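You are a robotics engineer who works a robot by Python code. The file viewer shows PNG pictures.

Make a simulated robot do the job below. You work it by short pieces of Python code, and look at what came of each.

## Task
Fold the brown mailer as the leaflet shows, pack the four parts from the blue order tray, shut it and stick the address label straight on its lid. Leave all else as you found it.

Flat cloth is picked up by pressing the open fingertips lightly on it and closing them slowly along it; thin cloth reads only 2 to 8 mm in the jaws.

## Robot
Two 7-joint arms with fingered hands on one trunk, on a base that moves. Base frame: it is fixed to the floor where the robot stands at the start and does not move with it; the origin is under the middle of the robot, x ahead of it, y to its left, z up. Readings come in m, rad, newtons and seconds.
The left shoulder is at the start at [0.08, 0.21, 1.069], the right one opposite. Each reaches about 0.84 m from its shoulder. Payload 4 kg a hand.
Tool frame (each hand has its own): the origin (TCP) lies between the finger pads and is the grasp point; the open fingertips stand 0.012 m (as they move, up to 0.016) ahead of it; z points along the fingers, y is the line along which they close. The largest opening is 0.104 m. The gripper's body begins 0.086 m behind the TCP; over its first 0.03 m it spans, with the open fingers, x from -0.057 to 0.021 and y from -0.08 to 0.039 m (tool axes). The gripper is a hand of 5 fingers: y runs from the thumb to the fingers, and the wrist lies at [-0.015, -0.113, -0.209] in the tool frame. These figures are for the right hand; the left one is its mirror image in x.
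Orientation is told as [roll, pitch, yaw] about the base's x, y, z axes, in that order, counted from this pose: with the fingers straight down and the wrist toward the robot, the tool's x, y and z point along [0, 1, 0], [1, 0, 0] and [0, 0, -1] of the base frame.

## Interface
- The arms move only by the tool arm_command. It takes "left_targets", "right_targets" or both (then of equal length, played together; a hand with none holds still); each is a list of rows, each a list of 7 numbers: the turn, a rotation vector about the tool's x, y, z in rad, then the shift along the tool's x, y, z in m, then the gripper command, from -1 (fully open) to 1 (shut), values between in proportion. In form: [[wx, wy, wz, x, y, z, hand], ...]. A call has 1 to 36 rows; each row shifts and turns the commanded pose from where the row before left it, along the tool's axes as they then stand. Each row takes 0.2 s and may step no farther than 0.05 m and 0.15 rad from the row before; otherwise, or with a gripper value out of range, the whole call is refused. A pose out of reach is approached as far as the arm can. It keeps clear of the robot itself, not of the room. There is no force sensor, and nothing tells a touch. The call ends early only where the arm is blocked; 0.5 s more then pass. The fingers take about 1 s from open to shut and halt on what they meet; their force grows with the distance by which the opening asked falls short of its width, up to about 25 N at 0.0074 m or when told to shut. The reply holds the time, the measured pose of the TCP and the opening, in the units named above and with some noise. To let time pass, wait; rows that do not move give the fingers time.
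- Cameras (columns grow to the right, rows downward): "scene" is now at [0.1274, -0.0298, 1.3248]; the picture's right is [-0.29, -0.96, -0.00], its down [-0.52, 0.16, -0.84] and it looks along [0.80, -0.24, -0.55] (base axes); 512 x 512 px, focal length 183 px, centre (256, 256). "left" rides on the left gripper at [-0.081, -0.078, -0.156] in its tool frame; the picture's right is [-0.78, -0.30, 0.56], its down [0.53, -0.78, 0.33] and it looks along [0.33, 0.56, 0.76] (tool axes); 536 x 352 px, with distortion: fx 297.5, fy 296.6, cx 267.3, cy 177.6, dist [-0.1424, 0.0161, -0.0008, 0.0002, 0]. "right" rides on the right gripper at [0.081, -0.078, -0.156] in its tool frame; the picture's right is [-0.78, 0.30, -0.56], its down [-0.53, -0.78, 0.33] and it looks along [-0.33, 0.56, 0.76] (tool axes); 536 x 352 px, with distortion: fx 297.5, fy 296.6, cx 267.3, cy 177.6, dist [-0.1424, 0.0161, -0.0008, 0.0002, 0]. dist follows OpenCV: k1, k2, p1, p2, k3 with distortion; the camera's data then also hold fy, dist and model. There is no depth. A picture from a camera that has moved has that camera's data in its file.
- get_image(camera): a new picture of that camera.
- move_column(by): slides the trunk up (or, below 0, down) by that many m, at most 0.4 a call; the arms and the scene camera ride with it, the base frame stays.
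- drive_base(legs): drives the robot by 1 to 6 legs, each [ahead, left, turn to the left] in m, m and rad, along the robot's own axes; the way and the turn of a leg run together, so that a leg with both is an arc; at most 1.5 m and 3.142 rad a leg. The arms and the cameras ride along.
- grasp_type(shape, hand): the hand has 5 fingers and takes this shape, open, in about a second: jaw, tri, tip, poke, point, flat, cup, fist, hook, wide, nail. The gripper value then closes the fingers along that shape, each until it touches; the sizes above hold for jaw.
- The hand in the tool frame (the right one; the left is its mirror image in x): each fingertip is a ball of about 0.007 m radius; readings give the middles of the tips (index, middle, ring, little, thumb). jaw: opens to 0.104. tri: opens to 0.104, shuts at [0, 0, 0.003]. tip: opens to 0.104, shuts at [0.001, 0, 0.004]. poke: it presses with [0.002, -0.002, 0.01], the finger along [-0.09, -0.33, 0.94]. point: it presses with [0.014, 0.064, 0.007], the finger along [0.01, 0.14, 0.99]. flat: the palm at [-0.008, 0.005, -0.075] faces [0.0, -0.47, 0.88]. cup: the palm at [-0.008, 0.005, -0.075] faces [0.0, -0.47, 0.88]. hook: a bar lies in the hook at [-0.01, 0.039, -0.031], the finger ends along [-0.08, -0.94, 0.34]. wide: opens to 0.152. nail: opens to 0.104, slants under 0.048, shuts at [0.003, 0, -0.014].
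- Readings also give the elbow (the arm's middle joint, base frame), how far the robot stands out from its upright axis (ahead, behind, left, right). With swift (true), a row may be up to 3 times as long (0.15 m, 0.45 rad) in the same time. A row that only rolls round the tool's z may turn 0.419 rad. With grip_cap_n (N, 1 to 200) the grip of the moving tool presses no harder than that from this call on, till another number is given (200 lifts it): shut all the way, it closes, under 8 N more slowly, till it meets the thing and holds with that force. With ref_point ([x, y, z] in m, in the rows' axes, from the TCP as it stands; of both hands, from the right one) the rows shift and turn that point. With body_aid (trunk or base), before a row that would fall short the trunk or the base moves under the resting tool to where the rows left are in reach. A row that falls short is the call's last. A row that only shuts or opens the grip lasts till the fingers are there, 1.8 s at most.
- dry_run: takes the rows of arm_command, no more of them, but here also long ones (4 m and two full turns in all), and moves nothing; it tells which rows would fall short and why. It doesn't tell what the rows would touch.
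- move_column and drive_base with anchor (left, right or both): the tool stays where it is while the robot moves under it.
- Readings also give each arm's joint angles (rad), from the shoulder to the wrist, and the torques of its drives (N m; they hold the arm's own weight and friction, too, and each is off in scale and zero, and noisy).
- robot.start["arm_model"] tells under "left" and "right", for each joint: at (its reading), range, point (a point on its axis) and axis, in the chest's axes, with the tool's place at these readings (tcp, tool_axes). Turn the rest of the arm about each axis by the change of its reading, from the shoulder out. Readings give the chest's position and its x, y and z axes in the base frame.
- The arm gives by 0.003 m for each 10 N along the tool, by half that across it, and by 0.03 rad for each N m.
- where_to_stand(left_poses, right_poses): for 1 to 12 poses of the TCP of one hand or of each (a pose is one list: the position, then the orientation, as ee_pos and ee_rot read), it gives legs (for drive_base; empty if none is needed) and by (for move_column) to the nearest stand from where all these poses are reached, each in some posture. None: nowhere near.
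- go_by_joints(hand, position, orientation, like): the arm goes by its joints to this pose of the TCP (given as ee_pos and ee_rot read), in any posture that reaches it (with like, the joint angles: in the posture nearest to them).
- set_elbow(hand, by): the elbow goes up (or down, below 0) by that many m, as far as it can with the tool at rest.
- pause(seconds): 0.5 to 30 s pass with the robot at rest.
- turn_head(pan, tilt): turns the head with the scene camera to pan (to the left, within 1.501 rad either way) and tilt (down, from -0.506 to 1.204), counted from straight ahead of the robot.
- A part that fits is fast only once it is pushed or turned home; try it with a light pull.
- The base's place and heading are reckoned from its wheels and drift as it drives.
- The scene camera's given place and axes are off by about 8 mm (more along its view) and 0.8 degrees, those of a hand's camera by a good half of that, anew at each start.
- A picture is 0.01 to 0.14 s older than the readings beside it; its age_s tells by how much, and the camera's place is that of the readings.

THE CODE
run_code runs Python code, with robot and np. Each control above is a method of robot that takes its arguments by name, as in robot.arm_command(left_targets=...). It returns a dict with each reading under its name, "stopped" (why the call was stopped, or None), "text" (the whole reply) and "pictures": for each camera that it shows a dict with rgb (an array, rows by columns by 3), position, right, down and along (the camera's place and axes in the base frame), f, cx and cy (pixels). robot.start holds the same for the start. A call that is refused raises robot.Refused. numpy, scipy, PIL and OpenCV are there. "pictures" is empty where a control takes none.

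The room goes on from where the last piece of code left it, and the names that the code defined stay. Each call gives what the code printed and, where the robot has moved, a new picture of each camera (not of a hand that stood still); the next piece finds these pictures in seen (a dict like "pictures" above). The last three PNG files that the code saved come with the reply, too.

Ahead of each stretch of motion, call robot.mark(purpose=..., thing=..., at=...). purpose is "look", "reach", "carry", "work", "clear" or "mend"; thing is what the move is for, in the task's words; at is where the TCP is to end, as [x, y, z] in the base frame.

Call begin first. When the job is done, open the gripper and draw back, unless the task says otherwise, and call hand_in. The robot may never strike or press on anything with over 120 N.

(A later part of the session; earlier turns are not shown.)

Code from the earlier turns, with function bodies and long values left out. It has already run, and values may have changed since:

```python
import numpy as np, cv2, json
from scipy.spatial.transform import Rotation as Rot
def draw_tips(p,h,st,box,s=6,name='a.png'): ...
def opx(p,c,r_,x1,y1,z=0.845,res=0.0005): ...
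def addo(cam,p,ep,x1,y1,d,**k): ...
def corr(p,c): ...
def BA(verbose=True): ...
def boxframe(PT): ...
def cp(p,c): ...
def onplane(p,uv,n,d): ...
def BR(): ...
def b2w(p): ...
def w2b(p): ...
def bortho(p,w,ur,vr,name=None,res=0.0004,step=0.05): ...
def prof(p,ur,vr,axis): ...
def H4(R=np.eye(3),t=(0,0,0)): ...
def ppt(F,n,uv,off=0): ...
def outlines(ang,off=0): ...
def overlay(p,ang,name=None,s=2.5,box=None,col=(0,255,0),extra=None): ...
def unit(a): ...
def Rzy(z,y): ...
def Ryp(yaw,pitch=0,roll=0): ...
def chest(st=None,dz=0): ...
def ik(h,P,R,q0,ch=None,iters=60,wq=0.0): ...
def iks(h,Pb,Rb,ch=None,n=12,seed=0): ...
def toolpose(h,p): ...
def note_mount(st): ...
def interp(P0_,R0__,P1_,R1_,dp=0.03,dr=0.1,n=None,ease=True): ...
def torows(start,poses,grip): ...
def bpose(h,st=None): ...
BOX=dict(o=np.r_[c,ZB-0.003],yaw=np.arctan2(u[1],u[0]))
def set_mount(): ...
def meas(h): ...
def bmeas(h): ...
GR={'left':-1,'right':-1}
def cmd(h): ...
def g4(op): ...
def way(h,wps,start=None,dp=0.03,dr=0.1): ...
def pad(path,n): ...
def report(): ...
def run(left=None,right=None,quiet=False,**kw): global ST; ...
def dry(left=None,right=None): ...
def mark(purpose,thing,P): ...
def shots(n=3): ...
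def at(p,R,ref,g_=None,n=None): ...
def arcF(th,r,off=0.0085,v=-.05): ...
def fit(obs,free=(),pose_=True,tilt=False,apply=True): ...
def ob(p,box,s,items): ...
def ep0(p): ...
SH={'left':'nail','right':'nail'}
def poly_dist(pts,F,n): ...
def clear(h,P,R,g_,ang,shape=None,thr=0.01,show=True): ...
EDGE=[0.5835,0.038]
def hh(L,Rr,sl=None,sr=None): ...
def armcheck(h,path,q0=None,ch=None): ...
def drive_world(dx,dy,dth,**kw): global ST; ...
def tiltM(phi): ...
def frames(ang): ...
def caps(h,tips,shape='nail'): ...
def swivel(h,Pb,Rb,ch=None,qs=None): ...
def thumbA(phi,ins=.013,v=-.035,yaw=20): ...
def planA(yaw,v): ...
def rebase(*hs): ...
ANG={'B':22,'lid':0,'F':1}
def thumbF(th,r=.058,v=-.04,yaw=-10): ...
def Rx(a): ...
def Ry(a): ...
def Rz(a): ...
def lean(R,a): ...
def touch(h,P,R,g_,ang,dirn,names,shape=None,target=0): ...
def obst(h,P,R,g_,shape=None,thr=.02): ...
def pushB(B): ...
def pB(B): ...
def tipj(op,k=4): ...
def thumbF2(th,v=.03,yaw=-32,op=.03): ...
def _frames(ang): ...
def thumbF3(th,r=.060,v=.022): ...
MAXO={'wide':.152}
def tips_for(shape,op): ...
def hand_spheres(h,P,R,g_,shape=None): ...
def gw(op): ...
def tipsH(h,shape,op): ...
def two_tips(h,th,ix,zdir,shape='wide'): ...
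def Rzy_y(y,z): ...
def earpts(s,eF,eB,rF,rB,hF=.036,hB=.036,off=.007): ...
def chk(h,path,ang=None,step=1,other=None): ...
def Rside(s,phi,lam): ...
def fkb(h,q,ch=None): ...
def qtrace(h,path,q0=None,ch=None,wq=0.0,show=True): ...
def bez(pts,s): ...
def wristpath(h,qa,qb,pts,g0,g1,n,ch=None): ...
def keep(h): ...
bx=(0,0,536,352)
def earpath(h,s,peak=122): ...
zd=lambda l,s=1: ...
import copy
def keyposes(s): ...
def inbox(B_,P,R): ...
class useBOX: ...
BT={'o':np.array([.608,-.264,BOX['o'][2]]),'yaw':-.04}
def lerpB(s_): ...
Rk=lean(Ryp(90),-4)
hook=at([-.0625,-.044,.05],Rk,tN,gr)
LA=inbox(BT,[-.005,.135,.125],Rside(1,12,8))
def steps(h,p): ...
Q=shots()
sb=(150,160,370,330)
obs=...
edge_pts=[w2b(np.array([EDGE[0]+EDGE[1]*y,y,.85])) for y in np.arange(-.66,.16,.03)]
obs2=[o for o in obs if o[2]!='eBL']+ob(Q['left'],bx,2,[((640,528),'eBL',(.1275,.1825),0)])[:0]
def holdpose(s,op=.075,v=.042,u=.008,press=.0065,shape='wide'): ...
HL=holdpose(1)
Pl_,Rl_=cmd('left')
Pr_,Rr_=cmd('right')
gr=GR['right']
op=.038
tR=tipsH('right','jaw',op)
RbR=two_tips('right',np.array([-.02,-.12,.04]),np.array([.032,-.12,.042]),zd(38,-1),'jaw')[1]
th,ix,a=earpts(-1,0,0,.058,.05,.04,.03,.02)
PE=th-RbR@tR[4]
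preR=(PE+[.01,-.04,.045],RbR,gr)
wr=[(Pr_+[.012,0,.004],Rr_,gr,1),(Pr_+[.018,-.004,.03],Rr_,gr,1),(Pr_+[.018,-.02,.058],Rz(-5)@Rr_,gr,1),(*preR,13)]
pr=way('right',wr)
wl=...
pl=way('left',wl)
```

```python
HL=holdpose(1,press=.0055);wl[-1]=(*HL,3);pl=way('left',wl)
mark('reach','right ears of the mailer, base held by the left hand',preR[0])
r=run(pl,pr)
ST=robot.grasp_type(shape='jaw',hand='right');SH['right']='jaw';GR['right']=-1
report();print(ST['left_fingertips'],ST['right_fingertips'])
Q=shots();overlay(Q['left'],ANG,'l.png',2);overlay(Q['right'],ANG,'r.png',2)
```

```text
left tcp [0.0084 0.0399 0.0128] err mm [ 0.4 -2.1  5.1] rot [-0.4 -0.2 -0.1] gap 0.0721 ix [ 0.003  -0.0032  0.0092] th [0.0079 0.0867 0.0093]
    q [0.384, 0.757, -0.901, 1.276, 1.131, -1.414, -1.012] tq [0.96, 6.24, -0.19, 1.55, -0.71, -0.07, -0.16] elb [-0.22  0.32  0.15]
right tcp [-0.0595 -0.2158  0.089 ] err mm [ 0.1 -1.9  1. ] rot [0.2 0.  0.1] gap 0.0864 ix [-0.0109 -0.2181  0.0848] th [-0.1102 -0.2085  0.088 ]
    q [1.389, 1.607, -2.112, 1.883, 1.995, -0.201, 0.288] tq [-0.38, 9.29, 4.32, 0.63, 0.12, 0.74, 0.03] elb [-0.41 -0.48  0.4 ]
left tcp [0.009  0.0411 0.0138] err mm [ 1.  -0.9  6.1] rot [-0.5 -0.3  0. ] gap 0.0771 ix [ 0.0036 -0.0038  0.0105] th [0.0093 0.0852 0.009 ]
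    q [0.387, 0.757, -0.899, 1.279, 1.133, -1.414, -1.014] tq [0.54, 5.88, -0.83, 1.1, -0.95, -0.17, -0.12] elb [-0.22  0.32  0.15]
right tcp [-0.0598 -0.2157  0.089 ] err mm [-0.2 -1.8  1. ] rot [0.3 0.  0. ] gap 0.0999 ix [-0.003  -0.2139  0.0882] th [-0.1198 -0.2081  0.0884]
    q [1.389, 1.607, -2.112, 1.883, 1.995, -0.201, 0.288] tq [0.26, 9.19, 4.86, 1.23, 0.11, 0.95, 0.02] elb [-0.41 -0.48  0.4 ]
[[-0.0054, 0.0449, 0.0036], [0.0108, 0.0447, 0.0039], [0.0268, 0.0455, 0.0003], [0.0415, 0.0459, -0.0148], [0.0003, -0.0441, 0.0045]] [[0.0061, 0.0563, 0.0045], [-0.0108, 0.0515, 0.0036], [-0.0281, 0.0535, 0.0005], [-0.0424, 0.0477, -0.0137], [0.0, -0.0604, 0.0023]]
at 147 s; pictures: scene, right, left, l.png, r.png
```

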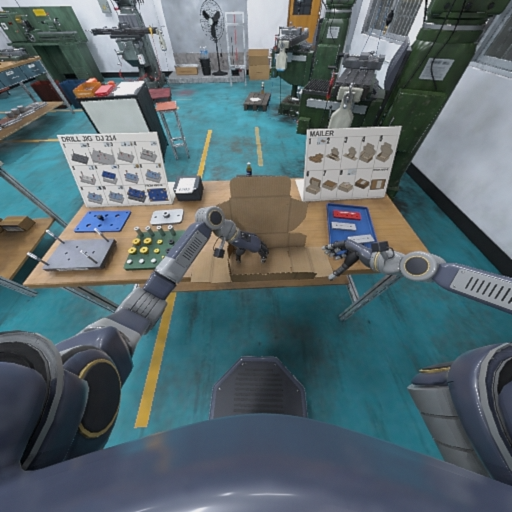

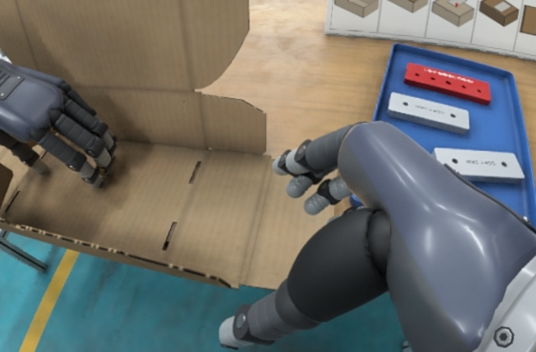

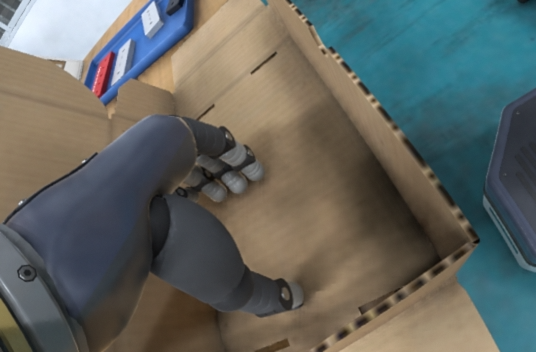

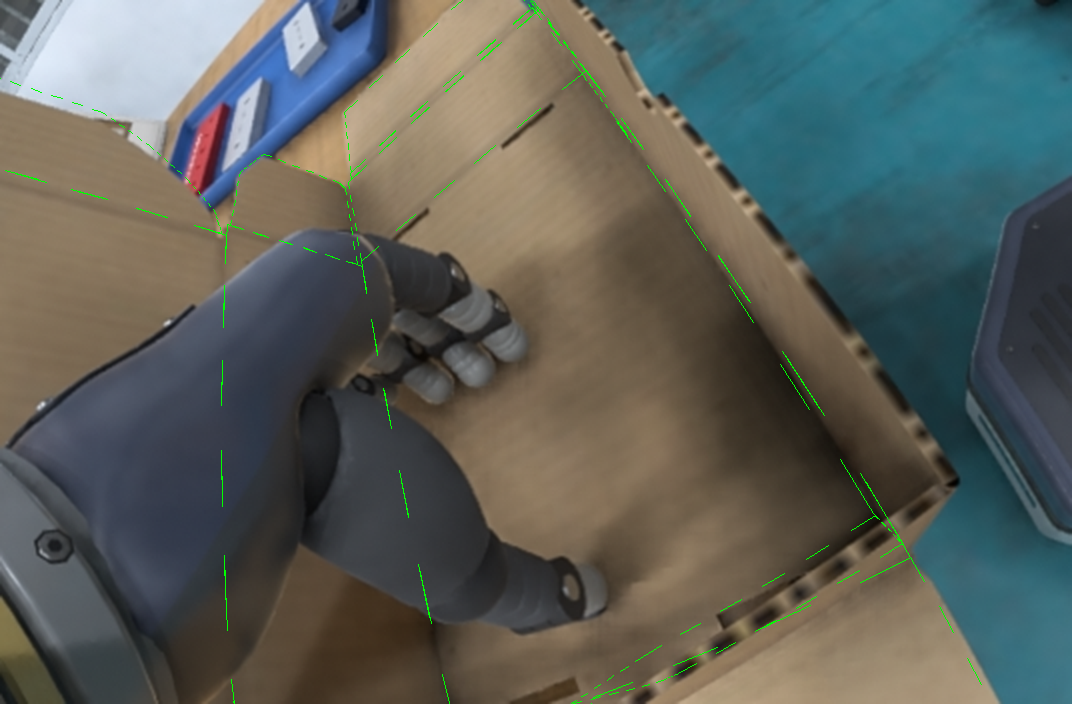

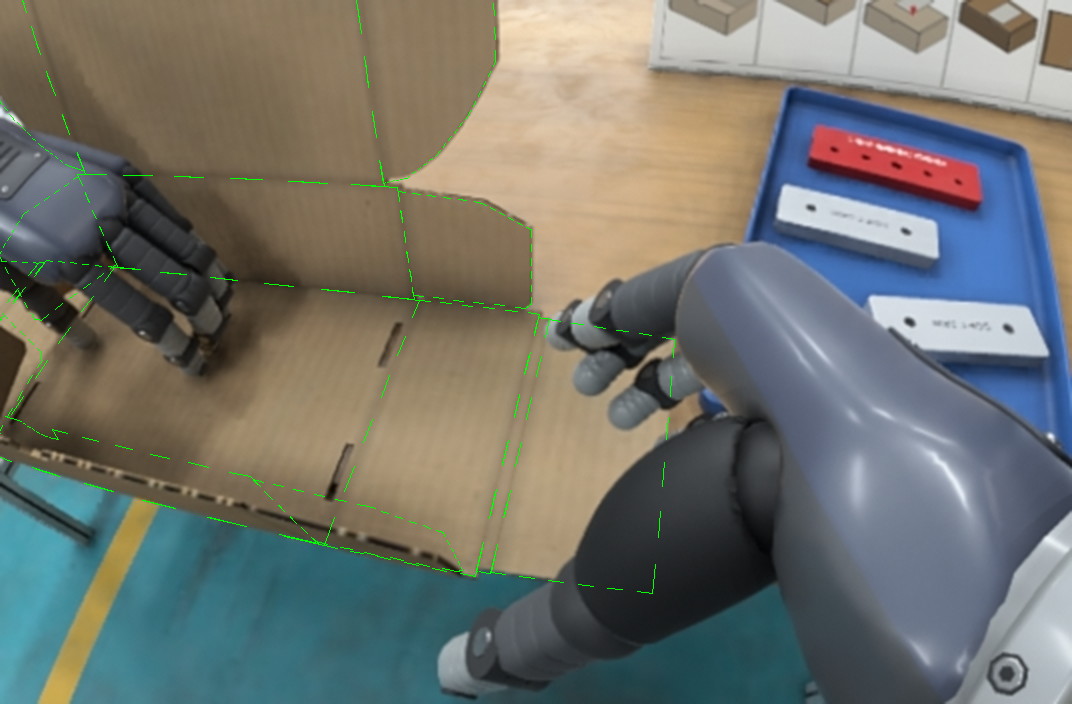

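```python
obs=ob(Q['right'],bx,2,[((200,496),'F',((-.146,-.02),(-.146,-.1)),0),((310,526),'F',((-.146,-.02),(-.146,-.1)),0),((440,559),'eFR',(-.1403,-.157),0),((533,228),'eBR',(.1275,-.1825),0),((398,323),'base',(.055,-.109)),((382,366),'base',(.0245,-.109)),((349,444),'base',(-.0245,-.109)),((331,498),'base',(-.055,-.109)),((498,60),'dR',(.21,-.167),0),((475,576),'SR',(-.0746,-.187))])
obs+=ob(Q['left'],bx,2,[((955,483),'F',(-.146,.112),0),((800,267),'F',((-.146,.02),(-.146,.1)),0),((700,652),'eFL',((-.1435,.112),(-.1403,.157)),0)])
ANG['eFR']=0;fit(obs,('B','F','eFL','eFR'));print(BOX,ANG)
rebase('right');ANG['eFR']=0
op=.038;tR=tipsH('right','jaw',op);gq=g4(op)
def sweep(h,s,which,es,Rb_,op,Fs,other,r_=.055,yw=None):
    t=tipsH(h,SH[h],op);K=[];A=[];F0=ANG['F'];g_=1-2*op/MAXO.get(SH[h],.104)
    for i,(e,off) in enumerate(es):
        ANG['F']=Fs[i] if np.iterable(Fs) else Fs
        eo=max(other,e) if other>0 else 0
        th,ix,a=earpts(s,e if which=='F' else eo,e if which=='B' else eo,r_,r_,.040,.038-.010*np.sin(np.radians(min(e,90))),off)
        R_=Rz(yw[i] if yw is not None else 0)@Rb_
        K.append((th-R_@t[4] if which=='F' else ix-R_@t[0],R_,g_,1));A.append(a)
    ANG['F']=F0;return K,A
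es=[(0,.017),(0,.007),(10,.007),(24,.007),(38,.007),(52,.007),(66,.007),(80,.007),(95,.007),(110,.007),(122,.007)]
KF,AF=sweep('right',-1,'F',es,RbR,op,[80,82,88,90,91,91,91,91,91,91,91],0)
es2=[(0,.018),(0,.009),(12,.007),(26,.007),(40,.007),(54,.007),(68,.007),(82,.007),(96,.007),(110,.007),(123,.007)]
KB,AB=sweep('right',-1,'B',es2,RbR,op,91,85)
Lh=(*bmeas('left'),GR['left'])
for k,a in list(zip(KF,AF))+list(zip(KB,AB)): print(np.round(k[0],3),clear('right',*k[:3],a),obst('right',*k[:3]),hh(Lh,k[:3]))
```

```text
shift mm (box) [ 1.6 -1.8 -0. ] dyaw 0.17 tilt [ 0. -0.] {'B': np.float64(76.7), 'F': np.float64(80.2), 'eFL': np.float64(78.2), 'eFR': np.float64(-0.6)} res [ -0.8   1.3 -37.9 -10.7   0.7   0.2   2.   -0.9   1.3  -0.9   2.   -0.2
   0.2   0.8   0.3   0.4   2.6  -1.9  -6.1 -11.3   0.7  -0. ]
{'o': array([ 0.618878  , -0.26550446,  0.84990399]), 'yaw': np.float64(-0.037157566699156874)} {'B': np.float64(76.71382921816367), 'lid': 0, 'F': np.float64(80.17396169972609), 'dL': 0, 'tuck': 0, 'eFL': np.float64(78.23308879705033), 'eBL': 85, 'eFR': np.float64(-0.604638583905841)}
[-0.074 -0.171  0.039] {} {} 153
[-0.063 -0.171  0.041] {'eFR': (0, [0, -26, 2])} {} 150
[-0.049 -0.172  0.043] {'eFR': (0, [0, -26, 2])} {} 148
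[-0.034 -0.17   0.043] {'eFR': (0, [0, -26, 2])} {} 145
[-0.021 -0.164  0.042] {'eFR': (0, [0, -26, 2])} {} 139
[-0.01  -0.156  0.042] {'eFR': (0, [0, -26, 2])} {} 131
[-0.001 -0.146  0.042] {'eFR': (0, [0, -26, 2])} {} 120
[ 0.005 -0.134  0.042] {'eFR': (0, [0, -26, 2])} {} 107
[ 0.007 -0.12   0.042] {'eFR': (0, [0, -26, 2])} {} 93
[ 0.006 -0.105  0.042] {'eFR': (0, [0, -26, 2])} {} 79
[ 0.003 -0.094  0.042] {'eFR': (0, [0, -26, 2])} {} 68
[ 0.076 -0.171  0.033] {'table': (8, [-28, 27, 0])} {} 145
[ 0.067 -0.171  0.035] {'eBR': (2, [6, 26, 3])} {} 144
[ 0.053 -0.171  0.036] {'eBR': (0, [6, 26, 3]), 'TR': (10, [-28, 27, 0]), 'IR': (10, [-28, 27, 0])} {} 145
[ 0.04  -0.169  0.037] {'eBR': (0, [6, 26, 3]), 'TR': (9, [-28, 27, 0]), 'IR': (9, [-28, 27, 0])} {} 143
[ 0.027 -0.163  0.038] {'eBR': (0, [6, 26, 3])} {} 138
[ 0.016 -0.155  0.039] {'eBR': (0, [6, 26, 3])} {} 129
[ 0.008 -0.144  0.04 ] {'eBR': (0, [6, 26, 3])} {} 118
[ 0.003 -0.132  0.04 ] {'eFR': (3, [0, -26, 2]), 'eBR': (0, [6, 26, 3])} {} 106
[ 0.    -0.119  0.041] {'eFR': (-1, [0, -26, 2]), 'eBR': (0, [6, 26, 3])} {} 92
[ 0.001 -0.105  0.04 ] {'eFR': (-2, [0, -26, 2]), 'eBR': (0, [6, 26, 3])} {} 79
[ 0.005 -0.093  0.04 ] {'eFR': (1, [0, -26, 2]), 'eBR': (0, [6, 26, 3])} {} 67
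at 147 s; pictures: none, as the robot has not moved
```

```python
obs=[o for o in obs if o[2] not in('eFR','eFL')]+ob(Q['right'],bx,2,[((440,559),'eFR',(-.1275,-.1825),0)])
fit(obs,('B','F','eFR'));print(BOX,ANG);ANG.update(eFR=0,eFL=85)
F0=ANG['F']
KF,AF=sweep('right',-1,'F',es,RbR,op,[F0,F0+2,88,90,91,91,91,91,91,91,91],0)
KB,AB=sweep('right',-1,'B',es2,RbR,op,91,85)
up=np.array([0,0,.003]);KB=[(k[0]+up*(1 if i<5 else .5),*k[1:]) for i,k in enumerate(KB)]
Pr_,Rr_=cmd('right');Pk=KF[-1][0]
wF=[(KF[0][0]+[.004,-.02,.022],RbR,gq,3),(*KF[0][:3],3)]+KF[1:]
wM=[(Pk+[0,-.03,0],RbR,gq,1),(Pk+[.012,-.065,.002],RbR,gq,1),(np.array([.04,-.195,.044]),RbR,gq,1),(np.array([.066,-.204,.042]),RbR,gq,1),(np.array([.076,-.192,.039]),RbR,gq,1)]
p1=way('right',wF+wM+KB[:1]);print(len(p1),steps('right',p1))
for i,p in enumerate(p1):
    if i<6 or i>15: print(i,np.round(p[0],3),clear('right',*p,dict(ANG,F=F0) if i<6 else dict(ANG,F=91,eFR=85)),obst('right',*p))
dry(keep('left'),p1+way('right',KB[1:],start=p1[-1]))
```

```text
shift mm (box) [ 0.   2.3 -0. ] dyaw -0.35 tilt [ 0. -0.] {'B': np.float64(74.5), 'F': np.float64(80.0), 'eFR': np.float64(-0.1)} res [-1.8 -0.2 -0.8 -0.2  0.2 -0.7 -0.8 -0.6 -0.4 -0.1 -2.6  0.9 -0.3 -0.5
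 -0.8 -1.3 -1.8 -1.8  0.1 -2.6 -0.6]
{'o': array([ 0.61900263, -0.2631729 ,  0.84990399]), 'yaw': np.float64(-0.04318597280110647)} {'B': np.float64(74.50592370165415), 'lid': 0, 'F': np.float64(79.97060743613375), 'dL': 0, 'tuck': 0, 'eFL': np.float64(78.23308879705033), 'eBL': 85, 'eFR': np.float64(-0.1444594258978687)}
22 (np.float64(0.044), np.float64(0.002))
0 [-0.064 -0.208  0.08 ] {} {}
1 [-0.067 -0.199  0.07 ] {} {}
2 [-0.07  -0.191  0.061] {'eFR': (6, [0, -26, 2])} {}
3 [-0.071 -0.184  0.053] {'eFR': (5, [0, -26, 2])} {}
4 [-0.073 -0.178  0.046] {'eFR': (7, [0, -26, 2])} {}
5 [-0.074 -0.171  0.039] {} {}
16 [ 0.003 -0.124  0.042] {'eFR': (-5, [0, -26, 2])} {}
17 [ 0.015 -0.159  0.044] {} {}
18 [ 0.04  -0.195  0.044] {} {}
19 [ 0.066 -0.204  0.042] {} {'blue': 17}
20 [ 0.076 -0.192  0.039] {'eBR': (9, [6, 26, 3])} {}
21 [ 0.077 -0.171  0.035] {} {}
every row is in reach
left
at 147 s; pictures: scene
```

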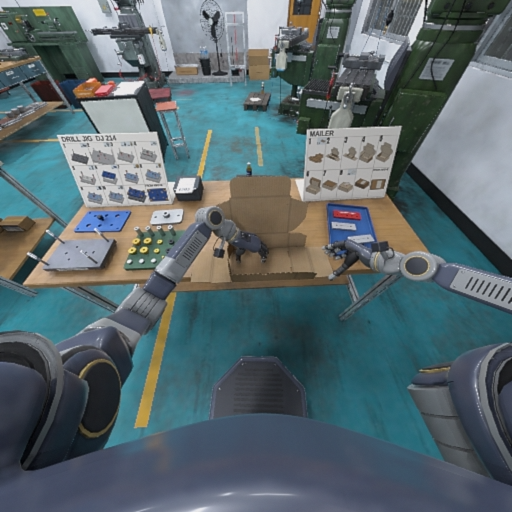

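```python
mark('work','right front ear',Pk)
r=run(keep('left'),p1[:20])
Q=shots();a_=dict(ANG,F=91,eFR=85);overlay(Q['right'],a_,'r.png',2);overlay(Q['left'],a_,'l.png',2)
```

```text
left tcp [0.0069 0.0406 0.0127] err mm [ 0.6 -0.9  5. ] rot [-0.3 -0.4 -0.2] gap 0.0732 ix [ 0.0005 -0.0032  0.0085] th [0.0071 0.0839 0.0094]
    q [0.387, 0.754, -0.902, 1.276, 1.129, -1.41, -1.016] tq [0.16, 5.75, -0.49, 1.06, -0.77, -0.19, -0.1] elb [-0.22  0.32  0.15]
right tcp [ 0.0685 -0.2017  0.0413] err mm [ 2.5  2.3 -0.7] rot [-0.1 -0.  -0.1] gap 0.0386 ix [ 0.0942 -0.1978  0.0411] th [ 0.0421 -0.1971  0.0398]
    q [1.002, 1.398, -2.011, 1.381, 2.058, -0.29, 0.225] tq [-0.15, 12.23, 4.86, 0.67, 0.14, 0.88, 0.06] elb [-0.3  -0.45  0.33]
at 152 s; pictures: scene, right, left, r.png, l.png
```

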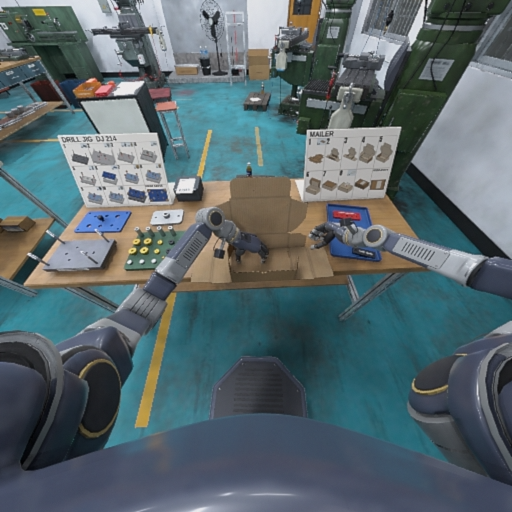

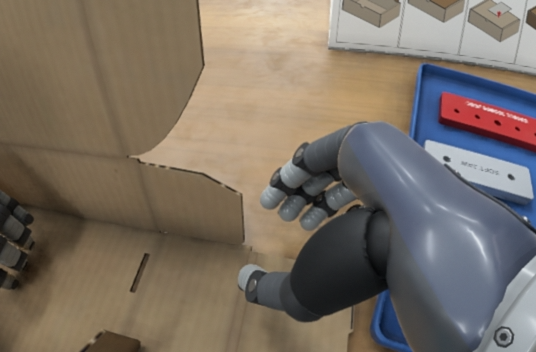

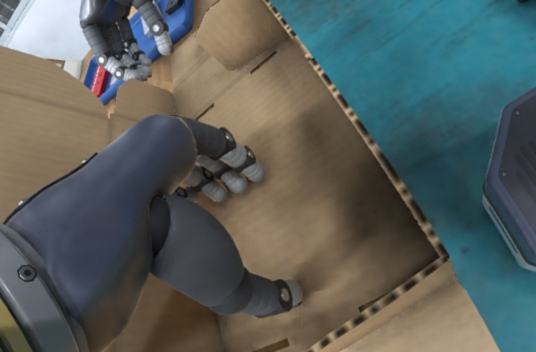

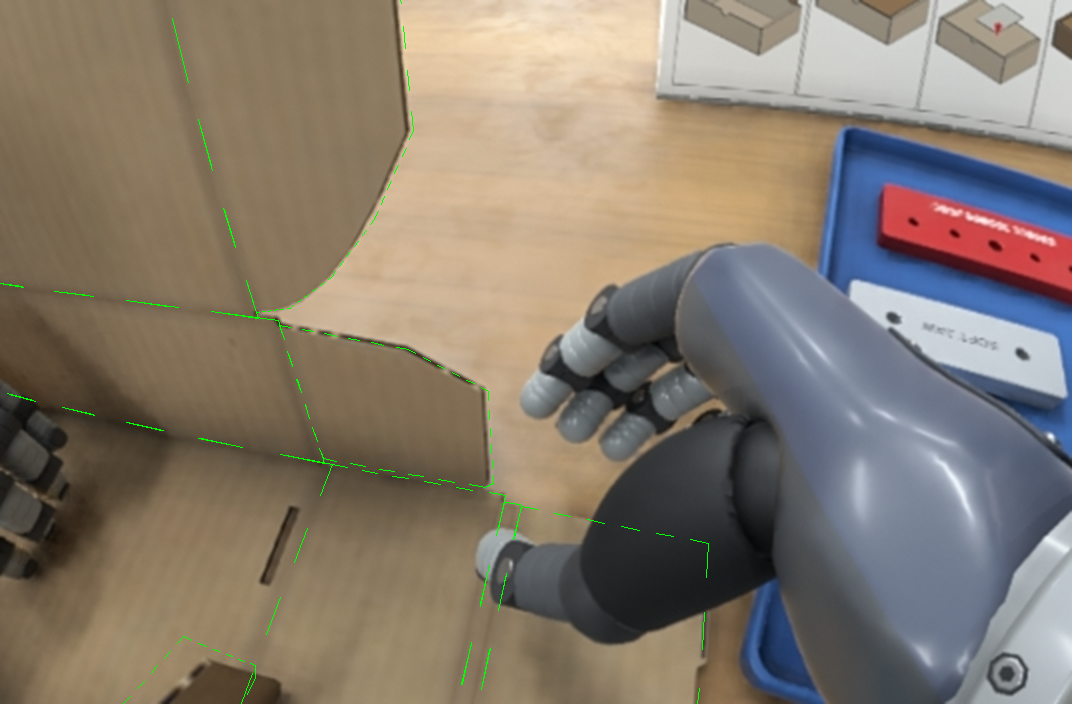

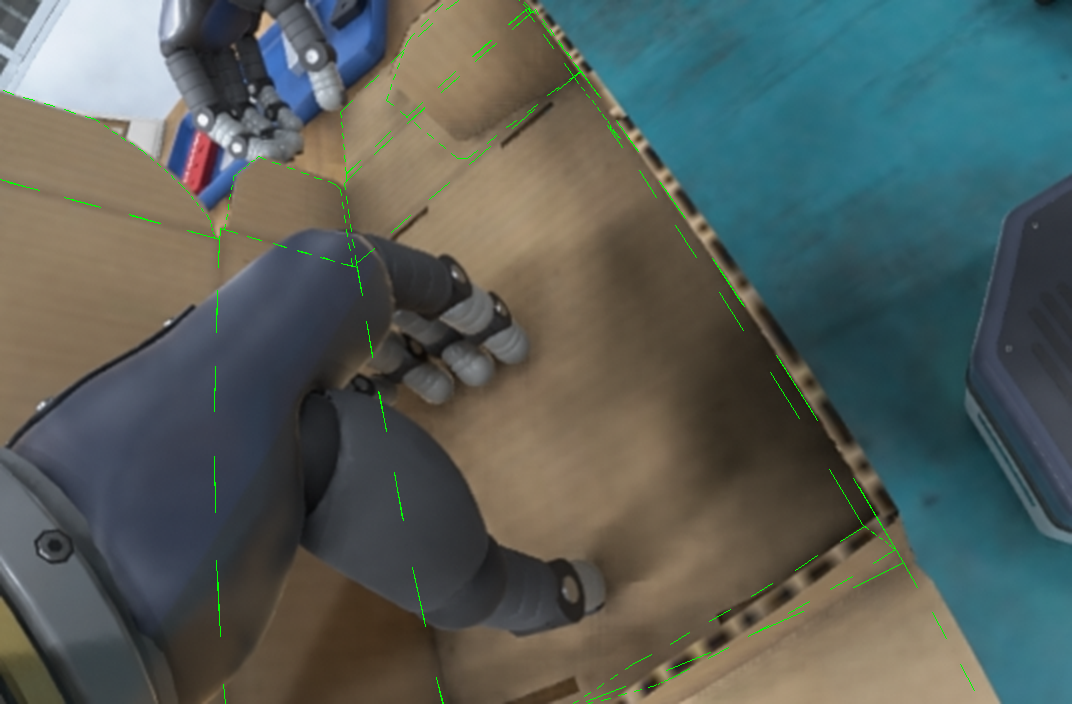

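```python
Pk=KB[-1][0]
p2=p1[20:]+way('right',KB[1:]+[(Pk+[0,-.028,0],RbR,gq,1),(Pk+[-.006,-.056,.003],RbR,gq,1)],start=p1[-1])
mark('work','right back ear',Pk)
r=run(keep('left'),p2)
Q=shots();ANG.update(F=89,eFR=85,eBR=85);overlay(Q['right'],ANG,'r.png',2);overlay(Q['left'],ANG,'l.png',2)
```

```text
left tcp [0.0068 0.0406 0.0128] err mm [ 0.5 -0.9  5.1] rot [-0.3 -0.4 -0.1] gap 0.0733 ix [ 0.0005 -0.0033  0.0086] th [0.0069 0.0839 0.0094]
    q [0.387, 0.763, -0.899, 1.288, 1.134, -1.422, -1.002] tq [0.17, 6.0, -0.61, 1.07, -0.88, -0.22, -0.07] elb [-0.22  0.32  0.14]
right tcp [ 0.0036 -0.1462  0.0452] err mm [ 3.   2.8 -0.4] rot [-0.1 -0.  -0.3] gap 0.039 ix [ 0.0294 -0.1424  0.045 ] th [-0.0228 -0.1415  0.0437]
    q [0.843, 1.728, -2.409, 1.723, 2.244, 0.182, 0.41] tq [-0.35, 10.42, 4.0, -0.37, -0.19, 0.82, 0.02] elb [-0.26 -0.42  0.43]
at 156 s; pictures: scene, right, r.png, l.png
```

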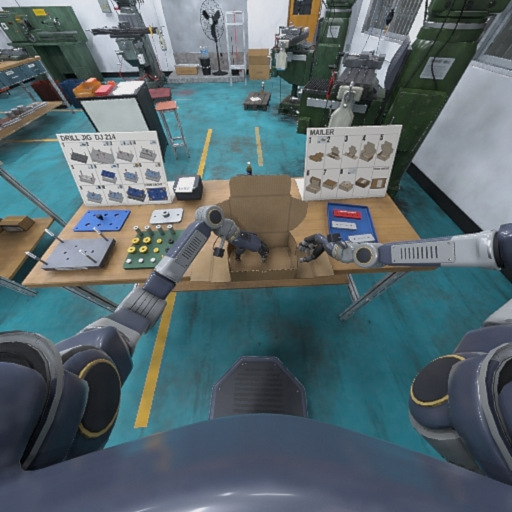

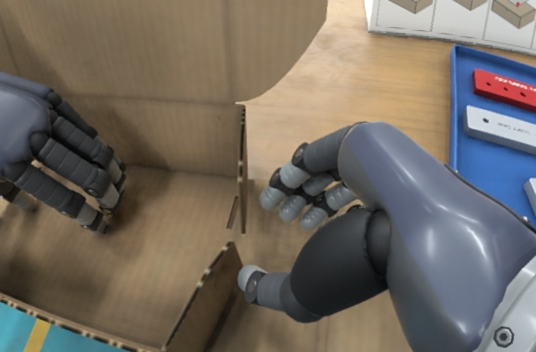

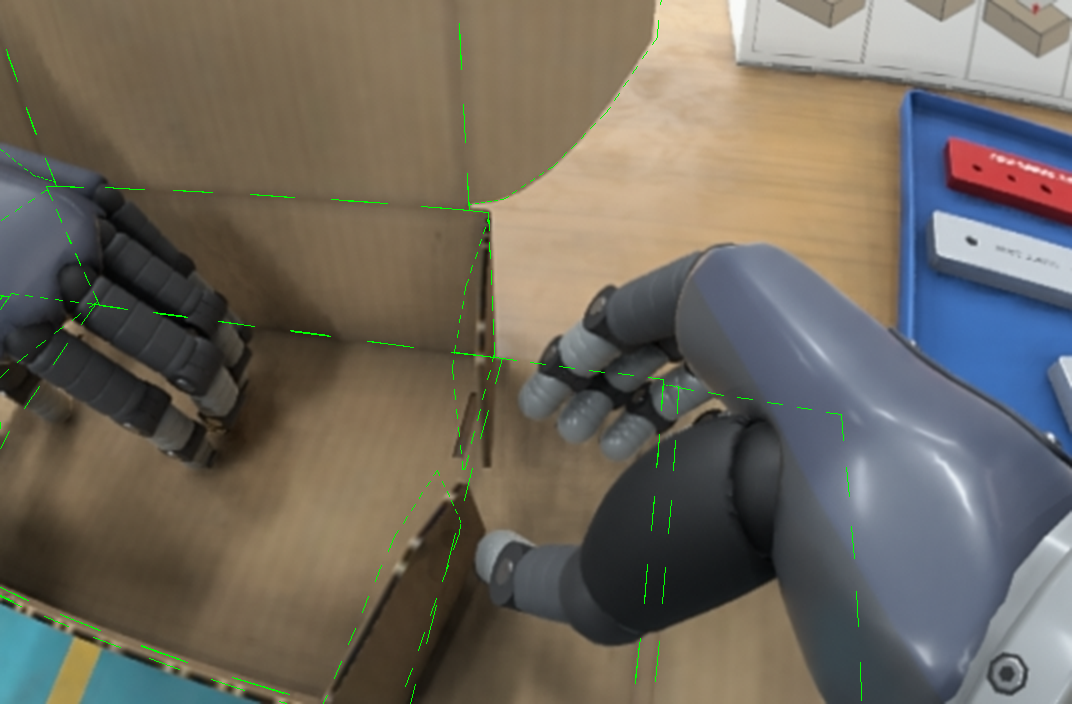

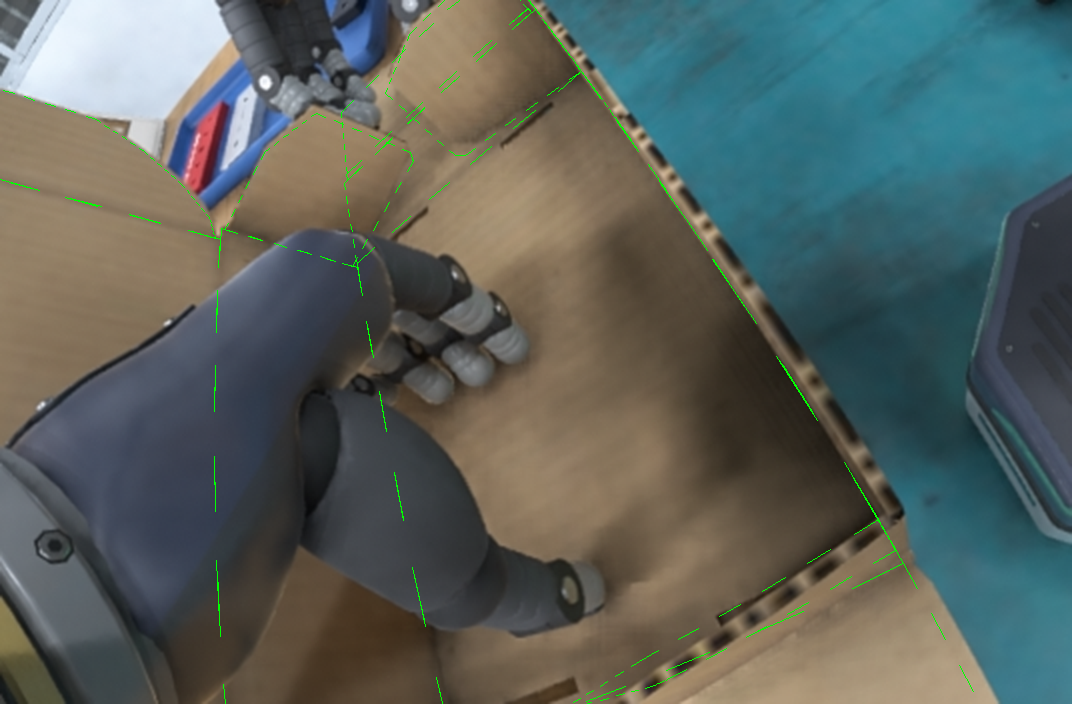

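```python
ANG.update(eFR=80,eBR=80,F=88)
def edge_u(v): 
    f=lambda u:(lambda W:W[0]-EDGE[0]-EDGE[1]*W[1])(b2w(np.array([u,v,0.])));return -f(0)/(f(1)-f(0))
print(edge_u(-.24),edge_u(.24))
tR=tipsH('right','jaw',.05)
for phi,lam,v,w in[(170,88,-.237,-.012),(150,80,-.237,-.012),(110,70,-.205,.085),(80,55,-.15,.12),(50,35,-.095,.12),(20,20,-.068,.083),(0,12,-.1,.028)]:
    R_=Rside(-1,phi,lam);P_=np.array([-.056 if phi>140 else -.02,v,w])-R_@tR[0];print(phi,lam,np.round(R_[:,2],2),clear('right',P_,R_,g4(.05),{'B':75,'F':88,'eFR':80,'eBR':80}) if phi>140 else '');o=swivel('right',P_,R_)
```

```text
-0.04422197145982444 -0.04672003287831655
170 88 [1.   0.01 0.03] {'IR': (4, [6, 39, -10]), 'table': (3, [-11, 32, 4])}
   [ 1.44 -0.65 -0.68  1.21  2.74 -0.95 -1.82] 0.12 [-0.46  0.01  0.14]
   [ 0.82  0.57 -2.41  1.2   2.2   1.89  0.62] 0.11 [-0.33 -0.32  0.12]
   [ 1.26  0.38 -2.41  1.21 -1.36 -1.65 -2.63] 0.15 [-0.41 -0.31  0.1 ]
   [ 1.36  0.35 -2.44  1.21  1.71  1.6   0.5 ] 0.13 [-0.43 -0.3   0.09]
150 80 [0.98 0.09 0.15] {'IR': (3, [6, 39, -10]), 'table': (1, [-11, 32, 4])}
   [ 1.7  -0.43 -0.83  0.83 -0.54  1.4   1.21] 0.17 [-0.42 -0.04  0.1 ]
   [ 0.93  0.39 -2.28  0.83  1.71  1.83  0.58] 0.18 [-0.37 -0.29  0.1 ]
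   [ 1.4   0.21 -2.21  0.83  1.19  1.61  0.6 ] 0.36 [-0.44 -0.26  0.08]
110 70 [0.94 0.32 0.12] 
   [ 0.96  0.75 -2.46  1.01  1.43  1.81  0.08] 0.11 [-0.33 -0.37  0.16]
   [ 1.16  0.63 -2.29  1.    1.12  1.64  0.13] 0.27 [-0.38 -0.36  0.14]
   [ 1.44  0.43 -2.08  1.01  0.66  1.45  0.28] 0.43 [-0.44 -0.32  0.1 ]
   [ 1.7   0.25 -1.96  1.01  0.26  1.36  0.47] 0.16 [-0.46 -0.26  0.08]
   [ 1.64 -0.14 -1.16  1.01  2.59 -1.42 -2.28] 0.23 [-0.44 -0.13  0.07]
80 55 [ 0.82  0.56 -0.1 ] 
   [ 1.25  0.92 -2.28  1.25  0.73  1.31  0.04] 0.29 [-0.38 -0.42  0.2 ]
   [ 1.55  0.57 -1.93  1.25  0.03  1.16  0.43] 0.32 [-0.46 -0.35  0.12]
50 35 [ 0.57  0.63 -0.53] 
   [ 0.95  1.48 -2.45  1.47  0.86  1.05  0.04] 0.12 [-0.28 -0.44  0.36]
   [ 1.13  1.29 -2.19  1.47  0.43  0.89  0.3 ] 0.38 [-0.34 -0.46  0.3 ]
   [ 1.34  0.84 -1.74  1.47  2.61 -0.92 -2.22] 0.25 [-0.41 -0.41  0.17]
   [ 1.35  0.56 -1.43  1.47  2.17 -1.11 -1.98] 0.52 [-0.42 -0.34  0.11]
20 20 [ 0.34  0.32 -0.88] 
   [ 0.71  1.8  -2.43  1.57  0.6   0.63  0.48] 0.13 [-0.23 -0.39  0.45]
   [ 0.84  1.67 -2.23  1.57  0.16  0.56  0.78] 0.34 [-0.26 -0.42  0.41]
   [ 1.01  1.35 -1.87  1.57  2.43 -0.66 -1.75] 0.43 [-0.31 -0.45  0.31]
   [ 1.05  1.12 -1.66  1.57  2.05 -0.84 -1.54] 0.81 [-0.33 -0.43  0.24]
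   [ 1.02  0.82 -1.33  1.57  1.68 -1.14 -1.44] 0.84 [-0.35 -0.38  0.16]
0 12 [ 0.21  0.   -0.98] 
   [ 0.58  1.83 -2.45  1.49  0.    0.51  1.1 ] 0.12 [-0.21 -0.36  0.46]
   [ 0.79  1.58 -2.07  1.49  2.33 -0.64 -1.49] 0.5 [-0.25 -0.42  0.38]
   [-0.63  1.45  1.91  1.49  2.18  1.68  0.48] 0.33 [-0.19 -0.    0.34]
   [ 0.86  1.4  -1.86  1.49  2.   -0.8  -1.33] 0.7 [-0.27 -0.43  0.33]
   [-0.69  1.18  1.63  1.49  2.51  1.87  0.67] 0.14 [-0.22 -0.    0.26]
   [ 0.9   1.12 -1.56  1.49  1.63 -1.08 -1.24] 0.93 [-0.29 -0.41  0.24]
at 156 s; pictures: none, as the robot has not moved
```

```python
def sideang(s,al,th,base=None):
    L='L' if s>0 else 'R';a=dict(base or ANG);a['S'+L]=al;a['T'+L]=th/2;a['I'+L]=th/2
    for e in('eF','eB'): a[e+L]=max(a.get(e+L,80),min(90,al+2))
    return a
def sideplan(h,s,op=.046):
    L='L' if s>0 else 'R';t=tipsH(h,SH[h],op).copy();t[4,2]=.0032;t[0,2]=.004;g_=1-2*op/MAXO.get(SH[h],.104)
    ue=edge_u(s*.245)-.0115;P={}
    def TH(p,phi,lam,a,n=1): R_=Rside(s,phi,lam);return (np.array(p)-R_@t[4],R_,g_,n),a
    def IXp(p,phi,lam,a,n=1): R_=Rside(s,phi,lam);return (np.array(p)-R_@t[0],R_,g_,n),a
    a0=sideang(s,0,0)
    P['under']=[TH([ue-.032,s*.252,-.015],74,52,a0),TH([ue-.012,s*.249,-.0135],74,52,a0),TH([ue,s*.2485,-.012],74,52,a0)]
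    P['lift']=[]
    for al,th,u in[(1,4,ue),(6,11,ue),(14,18,ue+.002),(24,23,ue+.006),(35,26,ue+.011),(46,28,-.04),(57,29,-.035),(68,30,-.03),(78,30,-.027)]:
        a=sideang(s,al,th);p=ppt(frames(a),'I'+L,(u,s*.2485),-.0085);P['lift'].append(TH(p,np.interp(al,[0,78],[74,84]),np.interp(al,[0,78],[52,46]),a))
    P['slide']=[TH([-.025,s*.117,.112],84,45,sideang(s,84,24)),TH([-.023,s*.1255,.088],84,43,sideang(s,86,16)),TH([-.021,s*.127,.062],80,41,sideang(s,87,12))]
    P['roll']=[]
    for phi,lam,wt,th in[(72,39,.062,18),(64,37,.062,30),(56,34,.062,43),(48,31,.061,57),(40,28,.060,71),(32,25,.058,85),(24,22,.055,99),(16,19,.051,113),(8,16,.046,126),(1,14,.041,137)]:
        P['roll'].append(TH([-.018,s*.1268,wt],phi,lam,sideang(s,89,th)))
    P['down']=[]
    for th,r_ in[(148,.054),(158,.052),(167,.05)]:
        a=sideang(s,89,th);p=ppt(frames(a),'I'+L,(-.02,s*(.1935+r_)),-.0085);P['down'].append(IXp(p,0,12,a))
    return P,t
SP,tS=sideplan('right',-1)
Lh=(*bmeas('left'),GR['left'])
def hold_clear(a,Hh=None,h='left'):
    Hh=Hh or Lh;return {k:v[0] for k,v in clear(h,*Hh,a,thr=.015).items() if k[0] in 'IT'}
for k,v in SP.items():
    print(k)
    for w_,a in v: print('  th',np.round(w_[0]+w_[1]@tS[4],3),'ix',np.round(w_[0]+w_[1]@tS[0],3),clear('right',*w_[:3],a,thr=.007),obst('right',*w_[:3]),hh(Lh,w_[:3]),hold_clear(a))
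```

```text
under
  th [-0.088 -0.252 -0.015] ix [-0.091 -0.23   0.041] {} {} 226 {}
  th [-0.068 -0.249 -0.014] ix [-0.071 -0.227  0.043] {'IR': (6, [0, -30, 2])} {} 216 {}
  th [-0.056 -0.248 -0.012] ix [-0.059 -0.227  0.044] {'IR': (5, [0, -30, 2]), 'table': (5, [0, -30, 2])} {} 212 {}
lift
  th [-0.056 -0.249 -0.001] ix [-0.059 -0.228  0.056] {'IR': (0, [0, -30, 2]), 'table': (5, [0, -30, 2])} {} 213 {}
  th [-0.056 -0.248  0.018] ix [-0.059 -0.227  0.075] {'IR': (0, [0, -30, 2])} {} 214 {}
  th [-0.054 -0.242  0.043] ix [-0.057 -0.222  0.1  ] {'IR': (0, [0, -30, 2])} {} 212 {}
  th [-0.05  -0.23   0.069] ix [-0.053 -0.211  0.126] {'IR': (0, [0, -30, 2])} {} 207 {}
  th [-0.045 -0.212  0.091] ix [-0.048 -0.196  0.149] {'IR': (1, [0, -30, 2])} {} 198 {}
  th [-0.04  -0.192  0.109] ix [-0.043 -0.176  0.167] {'IR': (1, [0, -30, 2])} {} 181 {}
  th [-0.035 -0.169  0.122] ix [-0.038 -0.155  0.181] {'IR': (1, [0, -30, 2])} {} 163 {}
  th [-0.03  -0.144  0.13 ] ix [-0.034 -0.131  0.189] {'IR': (1, [0, -30, 2])} {} 143 {}
  th [-0.027 -0.121  0.133] ix [-0.031 -0.11   0.192] {'IR': (1, [0, -30, 2])} {} 123 {}
slide
  th [-0.025 -0.117  0.112] ix [-0.029 -0.106  0.171] {'IR': (-2, [0, -30, 2])} {} 111 {}
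  th [-0.023 -0.126  0.088] ix [-0.027 -0.115  0.147] {'TR': (2, [0, -30, 2]), 'IR': (0, [0, -30, 2])} {} 110 {}
  th [-0.021 -0.127  0.062] ix [-0.025 -0.112  0.12 ] {'eFR': (6, [0, -30, 2]), 'SR': (1, [0, -30, 2]), 'TR': (5, [0, -30, 2]), 'IR': (-8, [6, 30, 3])} {} 107 {}
roll
  th [-0.018 -0.127  0.062] ix [-0.022 -0.104  0.118] {'SR': (3, [0, -30, 2]), 'TR': (7, [0, -30, 2]), 'IR': (-8, [6, 30, 3])} {} 101 {}
  th [-0.018 -0.127  0.062] ix [-0.022 -0.097  0.114] {'SR': (3, [0, -30, 2]), 'TR': (7, [0, -30, 2]), 'IR': (-7, [6, 30, 3])} {} 93 {}
  th [-0.018 -0.127  0.062] ix [-0.023 -0.09   0.109] {'SR': (3, [0, -30, 2]), 'TR': (7, [0, -30, 2]), 'IR': (-6, [6, 30, 3])} {} 85 {}
  th [-0.018 -0.127  0.061] ix [-0.023 -0.084  0.103] {'SR': (3, [0, -30, 2]), 'IR': (-4, [6, 30, 3])} {} 77 {}
  th [-0.018 -0.127  0.06 ] ix [-0.023 -0.079  0.096] {'eFR': (7, [0, -30, 2]), 'SR': (3, [0, -30, 2]), 'IR': (-3, [6, 30, 3])} {} 70 {}
  th [-0.018 -0.127  0.058] ix [-0.023 -0.074  0.087] {'eFR': (7, [0, -30, 2]), 'SR': (2, [0, -30, 2]), 'IR': (-3, [6, 30, 3])} {} 63 {}
  th [-0.018 -0.127  0.055] ix [-0.023 -0.071  0.077] {'eFR': (7, [0, -30, 2]), 'SR': (2, [0, -30, 2]), 'IR': (-3, [6, 30, 3])} {} 56 {}
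  th [-0.018 -0.127  0.051] ix [-0.023 -0.068  0.065] {'eFR': (7, [0, -30, 2]), 'SR': (2, [0, -30, 2]), 'IR': (-3, [6, 30, 3])} {} 49 {}
  th [-0.018 -0.127  0.046] ix [-0.024 -0.067  0.052] {'eFR': (6, [0, -30, 2]), 'SR': (2, [0, -30, 2]), 'IR': (-2, [6, 30, 3])} {} 41 {}
  th [-0.018 -0.127  0.041] ix [-0.024 -0.067  0.04 ] {'eFR': (6, [0, -30, 2]), 'SR': (2, [0, -30, 2]), 'IR': (-1, [6, 30, 3])} {} 34 {}
down
  th [-0.014 -0.134  0.036] ix [-0.02  -0.074  0.034] {'IR': (1, [6, 30, 3])} {} 39 {}
  th [-0.014 -0.142  0.032] ix [-0.02  -0.082  0.03 ] {'IR': (0, [6, 30, 3])} {} 47 {}
  th [-0.014 -0.15   0.03 ] ix [-0.02  -0.09   0.027] {'IR': (0, [6, 30, 3])} {} 54 {}
at 156 s; pictures: none, as the robot has not moved
```

```python
def sideplan(h,s,op=.046):
    L='L' if s>0 else 'R';t=tipsH(h,SH[h],op).copy();t[4,2]=.0032;t[0,2]=.004;g_=1-2*op/MAXO.get(SH[h],.104)
    ue=edge_u(s*.245)-.0115;P={}
    def TH(p,phi,lam,a,n=1): R_=Rside(s,phi,lam);return (np.array(p)-R_@t[4],R_,g_,n),a
    def IXp(p,phi,lam,a,n=1): R_=Rside(s,phi,lam);return (np.array(p)-R_@t[0],R_,g_,n),a
    a0=sideang(s,0,0)
    P['under']=[TH([ue-.034,s*.252,-.014],74,52,a0),TH([ue-.013,s*.249,-.0135],74,52,a0),TH([ue,s*.2485,-.012],74,52,a0)]
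    P['lift']=[]
    for al,th,u in[(1,4,ue),(6,11,ue),(14,18,ue+.002),(24,23,ue+.006),(35,26,ue+.011),(46,28,-.04),(57,29,-.035),(68,30,-.03),(79,30,-.027)]:
        a=sideang(s,al,th);p=ppt(frames(a),'I'+L,(u,s*.2485),-.0085);P['lift'].append(TH(p,np.interp(al,[0,79],[74,91]),np.interp(al,[0,79],[52,46]),a))
    P['slide']=[TH([-.025,s*.117,.112],94,45,sideang(s,84,24)),TH([-.023,s*.1255,.088],95,43,sideang(s,86,16)),TH([-.021,s*.127,.066],91,41,sideang(s,87,12))]
    P['roll']=[]
    for phi,lam,wt,th in[(84,40,.062,14),(76,39,.062,26),(68,37,.062,38),(60,35,.062,50),(52,33,.0615,62),(44,30,.0605,73),(36,27,.059,85),(28,24,.0565,97),(20,21,.053,110),(12,18,.0485,122),(4,15,.043,134)]:
        P['roll'].append(TH([-.018,s*.1268,wt],phi,lam,sideang(s,89,th)))
    P['down']=[]
    for th,r_ in[(147,.054),(157,.052),(166,.05)]:
        a=sideang(s,89,th);p=ppt(frames(a),'I'+L,(-.02,s*(.1935+r_)),-.0085);P['down'].append(IXp(p,0,12,a))
    return P,t
SP,tS=sideplan('right',-1);W_=lambda k:[w for w,a in SP[k]]
rebase('right');Pr_,Rr_=cmd('right');u0=W_('under')[0]
def bezpath(pts,R0_,R1_,g0,g1,n,rs=None):
    w=Rot.from_matrix(R0_.T@R1_).as_rotvec();return [(bez(pts,s_),R0_@Rot.from_rotvec(w*(rs(s_) if rs else s_)).as_matrix(),g0+(g1-g0)*min(1,2*s_)) for s_ in np.arange(1,n+1)/n]
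pa=bezpath([Pr_,[-.02,-.2,.085],[-.125,-.25,.08],u0[0]],Rr_,u0[1],GR['right'],u0[2],11)
pa+=way('right',W_('under')[1:],start=pa[-1]);print(steps('right',pa))
for i,p in enumerate(pa): print(i,np.round(p[0],3),clear('right',*p,ANG),obst('right',*p))
rest=way('right',W_('lift')+W_('slide')+W_('roll')+W_('down'),start=pa[-1]);print(steps('right',pa+rest))
dry(keep('left'),pa+rest[:12]);dry(keep('left'),pa+rest)
```

```text
(np.float64(0.021), np.float64(0.148))
0 [-0.005 -0.161  0.055] {} {}
1 [-0.016 -0.175  0.062] {} {}
2 [-0.029 -0.188  0.067] {} {}
3 [-0.044 -0.201  0.07 ] {} {}
4 [-0.058 -0.212  0.07 ] {} {}
5 [-0.072 -0.223  0.068] {} {}
6 [-0.084 -0.231  0.063] {} {}
7 [-0.093 -0.238  0.055] {} {}
8 [-0.098 -0.243  0.045] {} {}
9 [-0.098 -0.246  0.032] {} {}
10 [-0.092 -0.246  0.015] {} {}
11 [-0.071 -0.243  0.016] {'IR': (6, [0, -30, 2])} {}
12 [-0.058 -0.242  0.017] {'IR': (5, [0, -30, 2]), 'table': (5, [0, -30, 2])} {}
(np.float64(0.028), np.float64(0.149))
every row is in reach
left 
every row is in reach
left
at 156 s; pictures: scene
```

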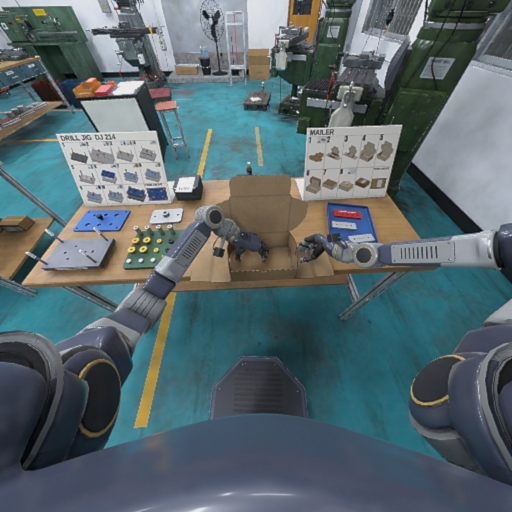

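```python
Pl_,Rl_=cmd('left');holdL=[(Pl_+[0,0,-.001],Rl_,GR['left'])]
mark('reach','right side flap',pa[-1][0])
r=run(holdL,pa[:11])
Q=shots();tl=np.array(ST['right_fingertips']);P_,R_=bmeas('right')
edge_pts=[w2b(np.array([EDGE[0]+EDGE[1]*y,y,.85])) for y in np.arange(-.66,.16,.02)]
overlay(Q['right'],ANG,'r.png',2.5,extra=edge_pts+list(P_+tl@R_.T))
```

```text
left tcp [0.0073 0.0409 0.0138] err mm [ 1.  -0.5  7.1] rot [-0.3 -0.4 -0. ] gap 0.0732 ix [ 0.001  -0.0029  0.0096] th [0.0073 0.0854 0.0105]
    q [0.384, 0.764, -0.897, 1.286, 1.133, -1.421, -1.002] tq [0.27, 5.24, -1.17, 0.84, -0.96, -0.35, -0.12] elb [-0.22  0.32  0.15]
right tcp [-0.0943 -0.2471  0.0162] err mm [-2.  -1.5  0.8] rot [-0.  -0.2  0.3] gap 0.0452 ix [-0.0944 -0.2318  0.043 ] th [-0.0913 -0.2535 -0.0139]
    q [1.475, 0.855, -2.32, 0.953, 0.398, 1.587, 0.236] tq [0.73, 8.83, 2.05, 2.86, 0.56, 1.01, 0.07] elb [-0.44 -0.41  0.18]
at 159 s; pictures: scene, right, r.png
```

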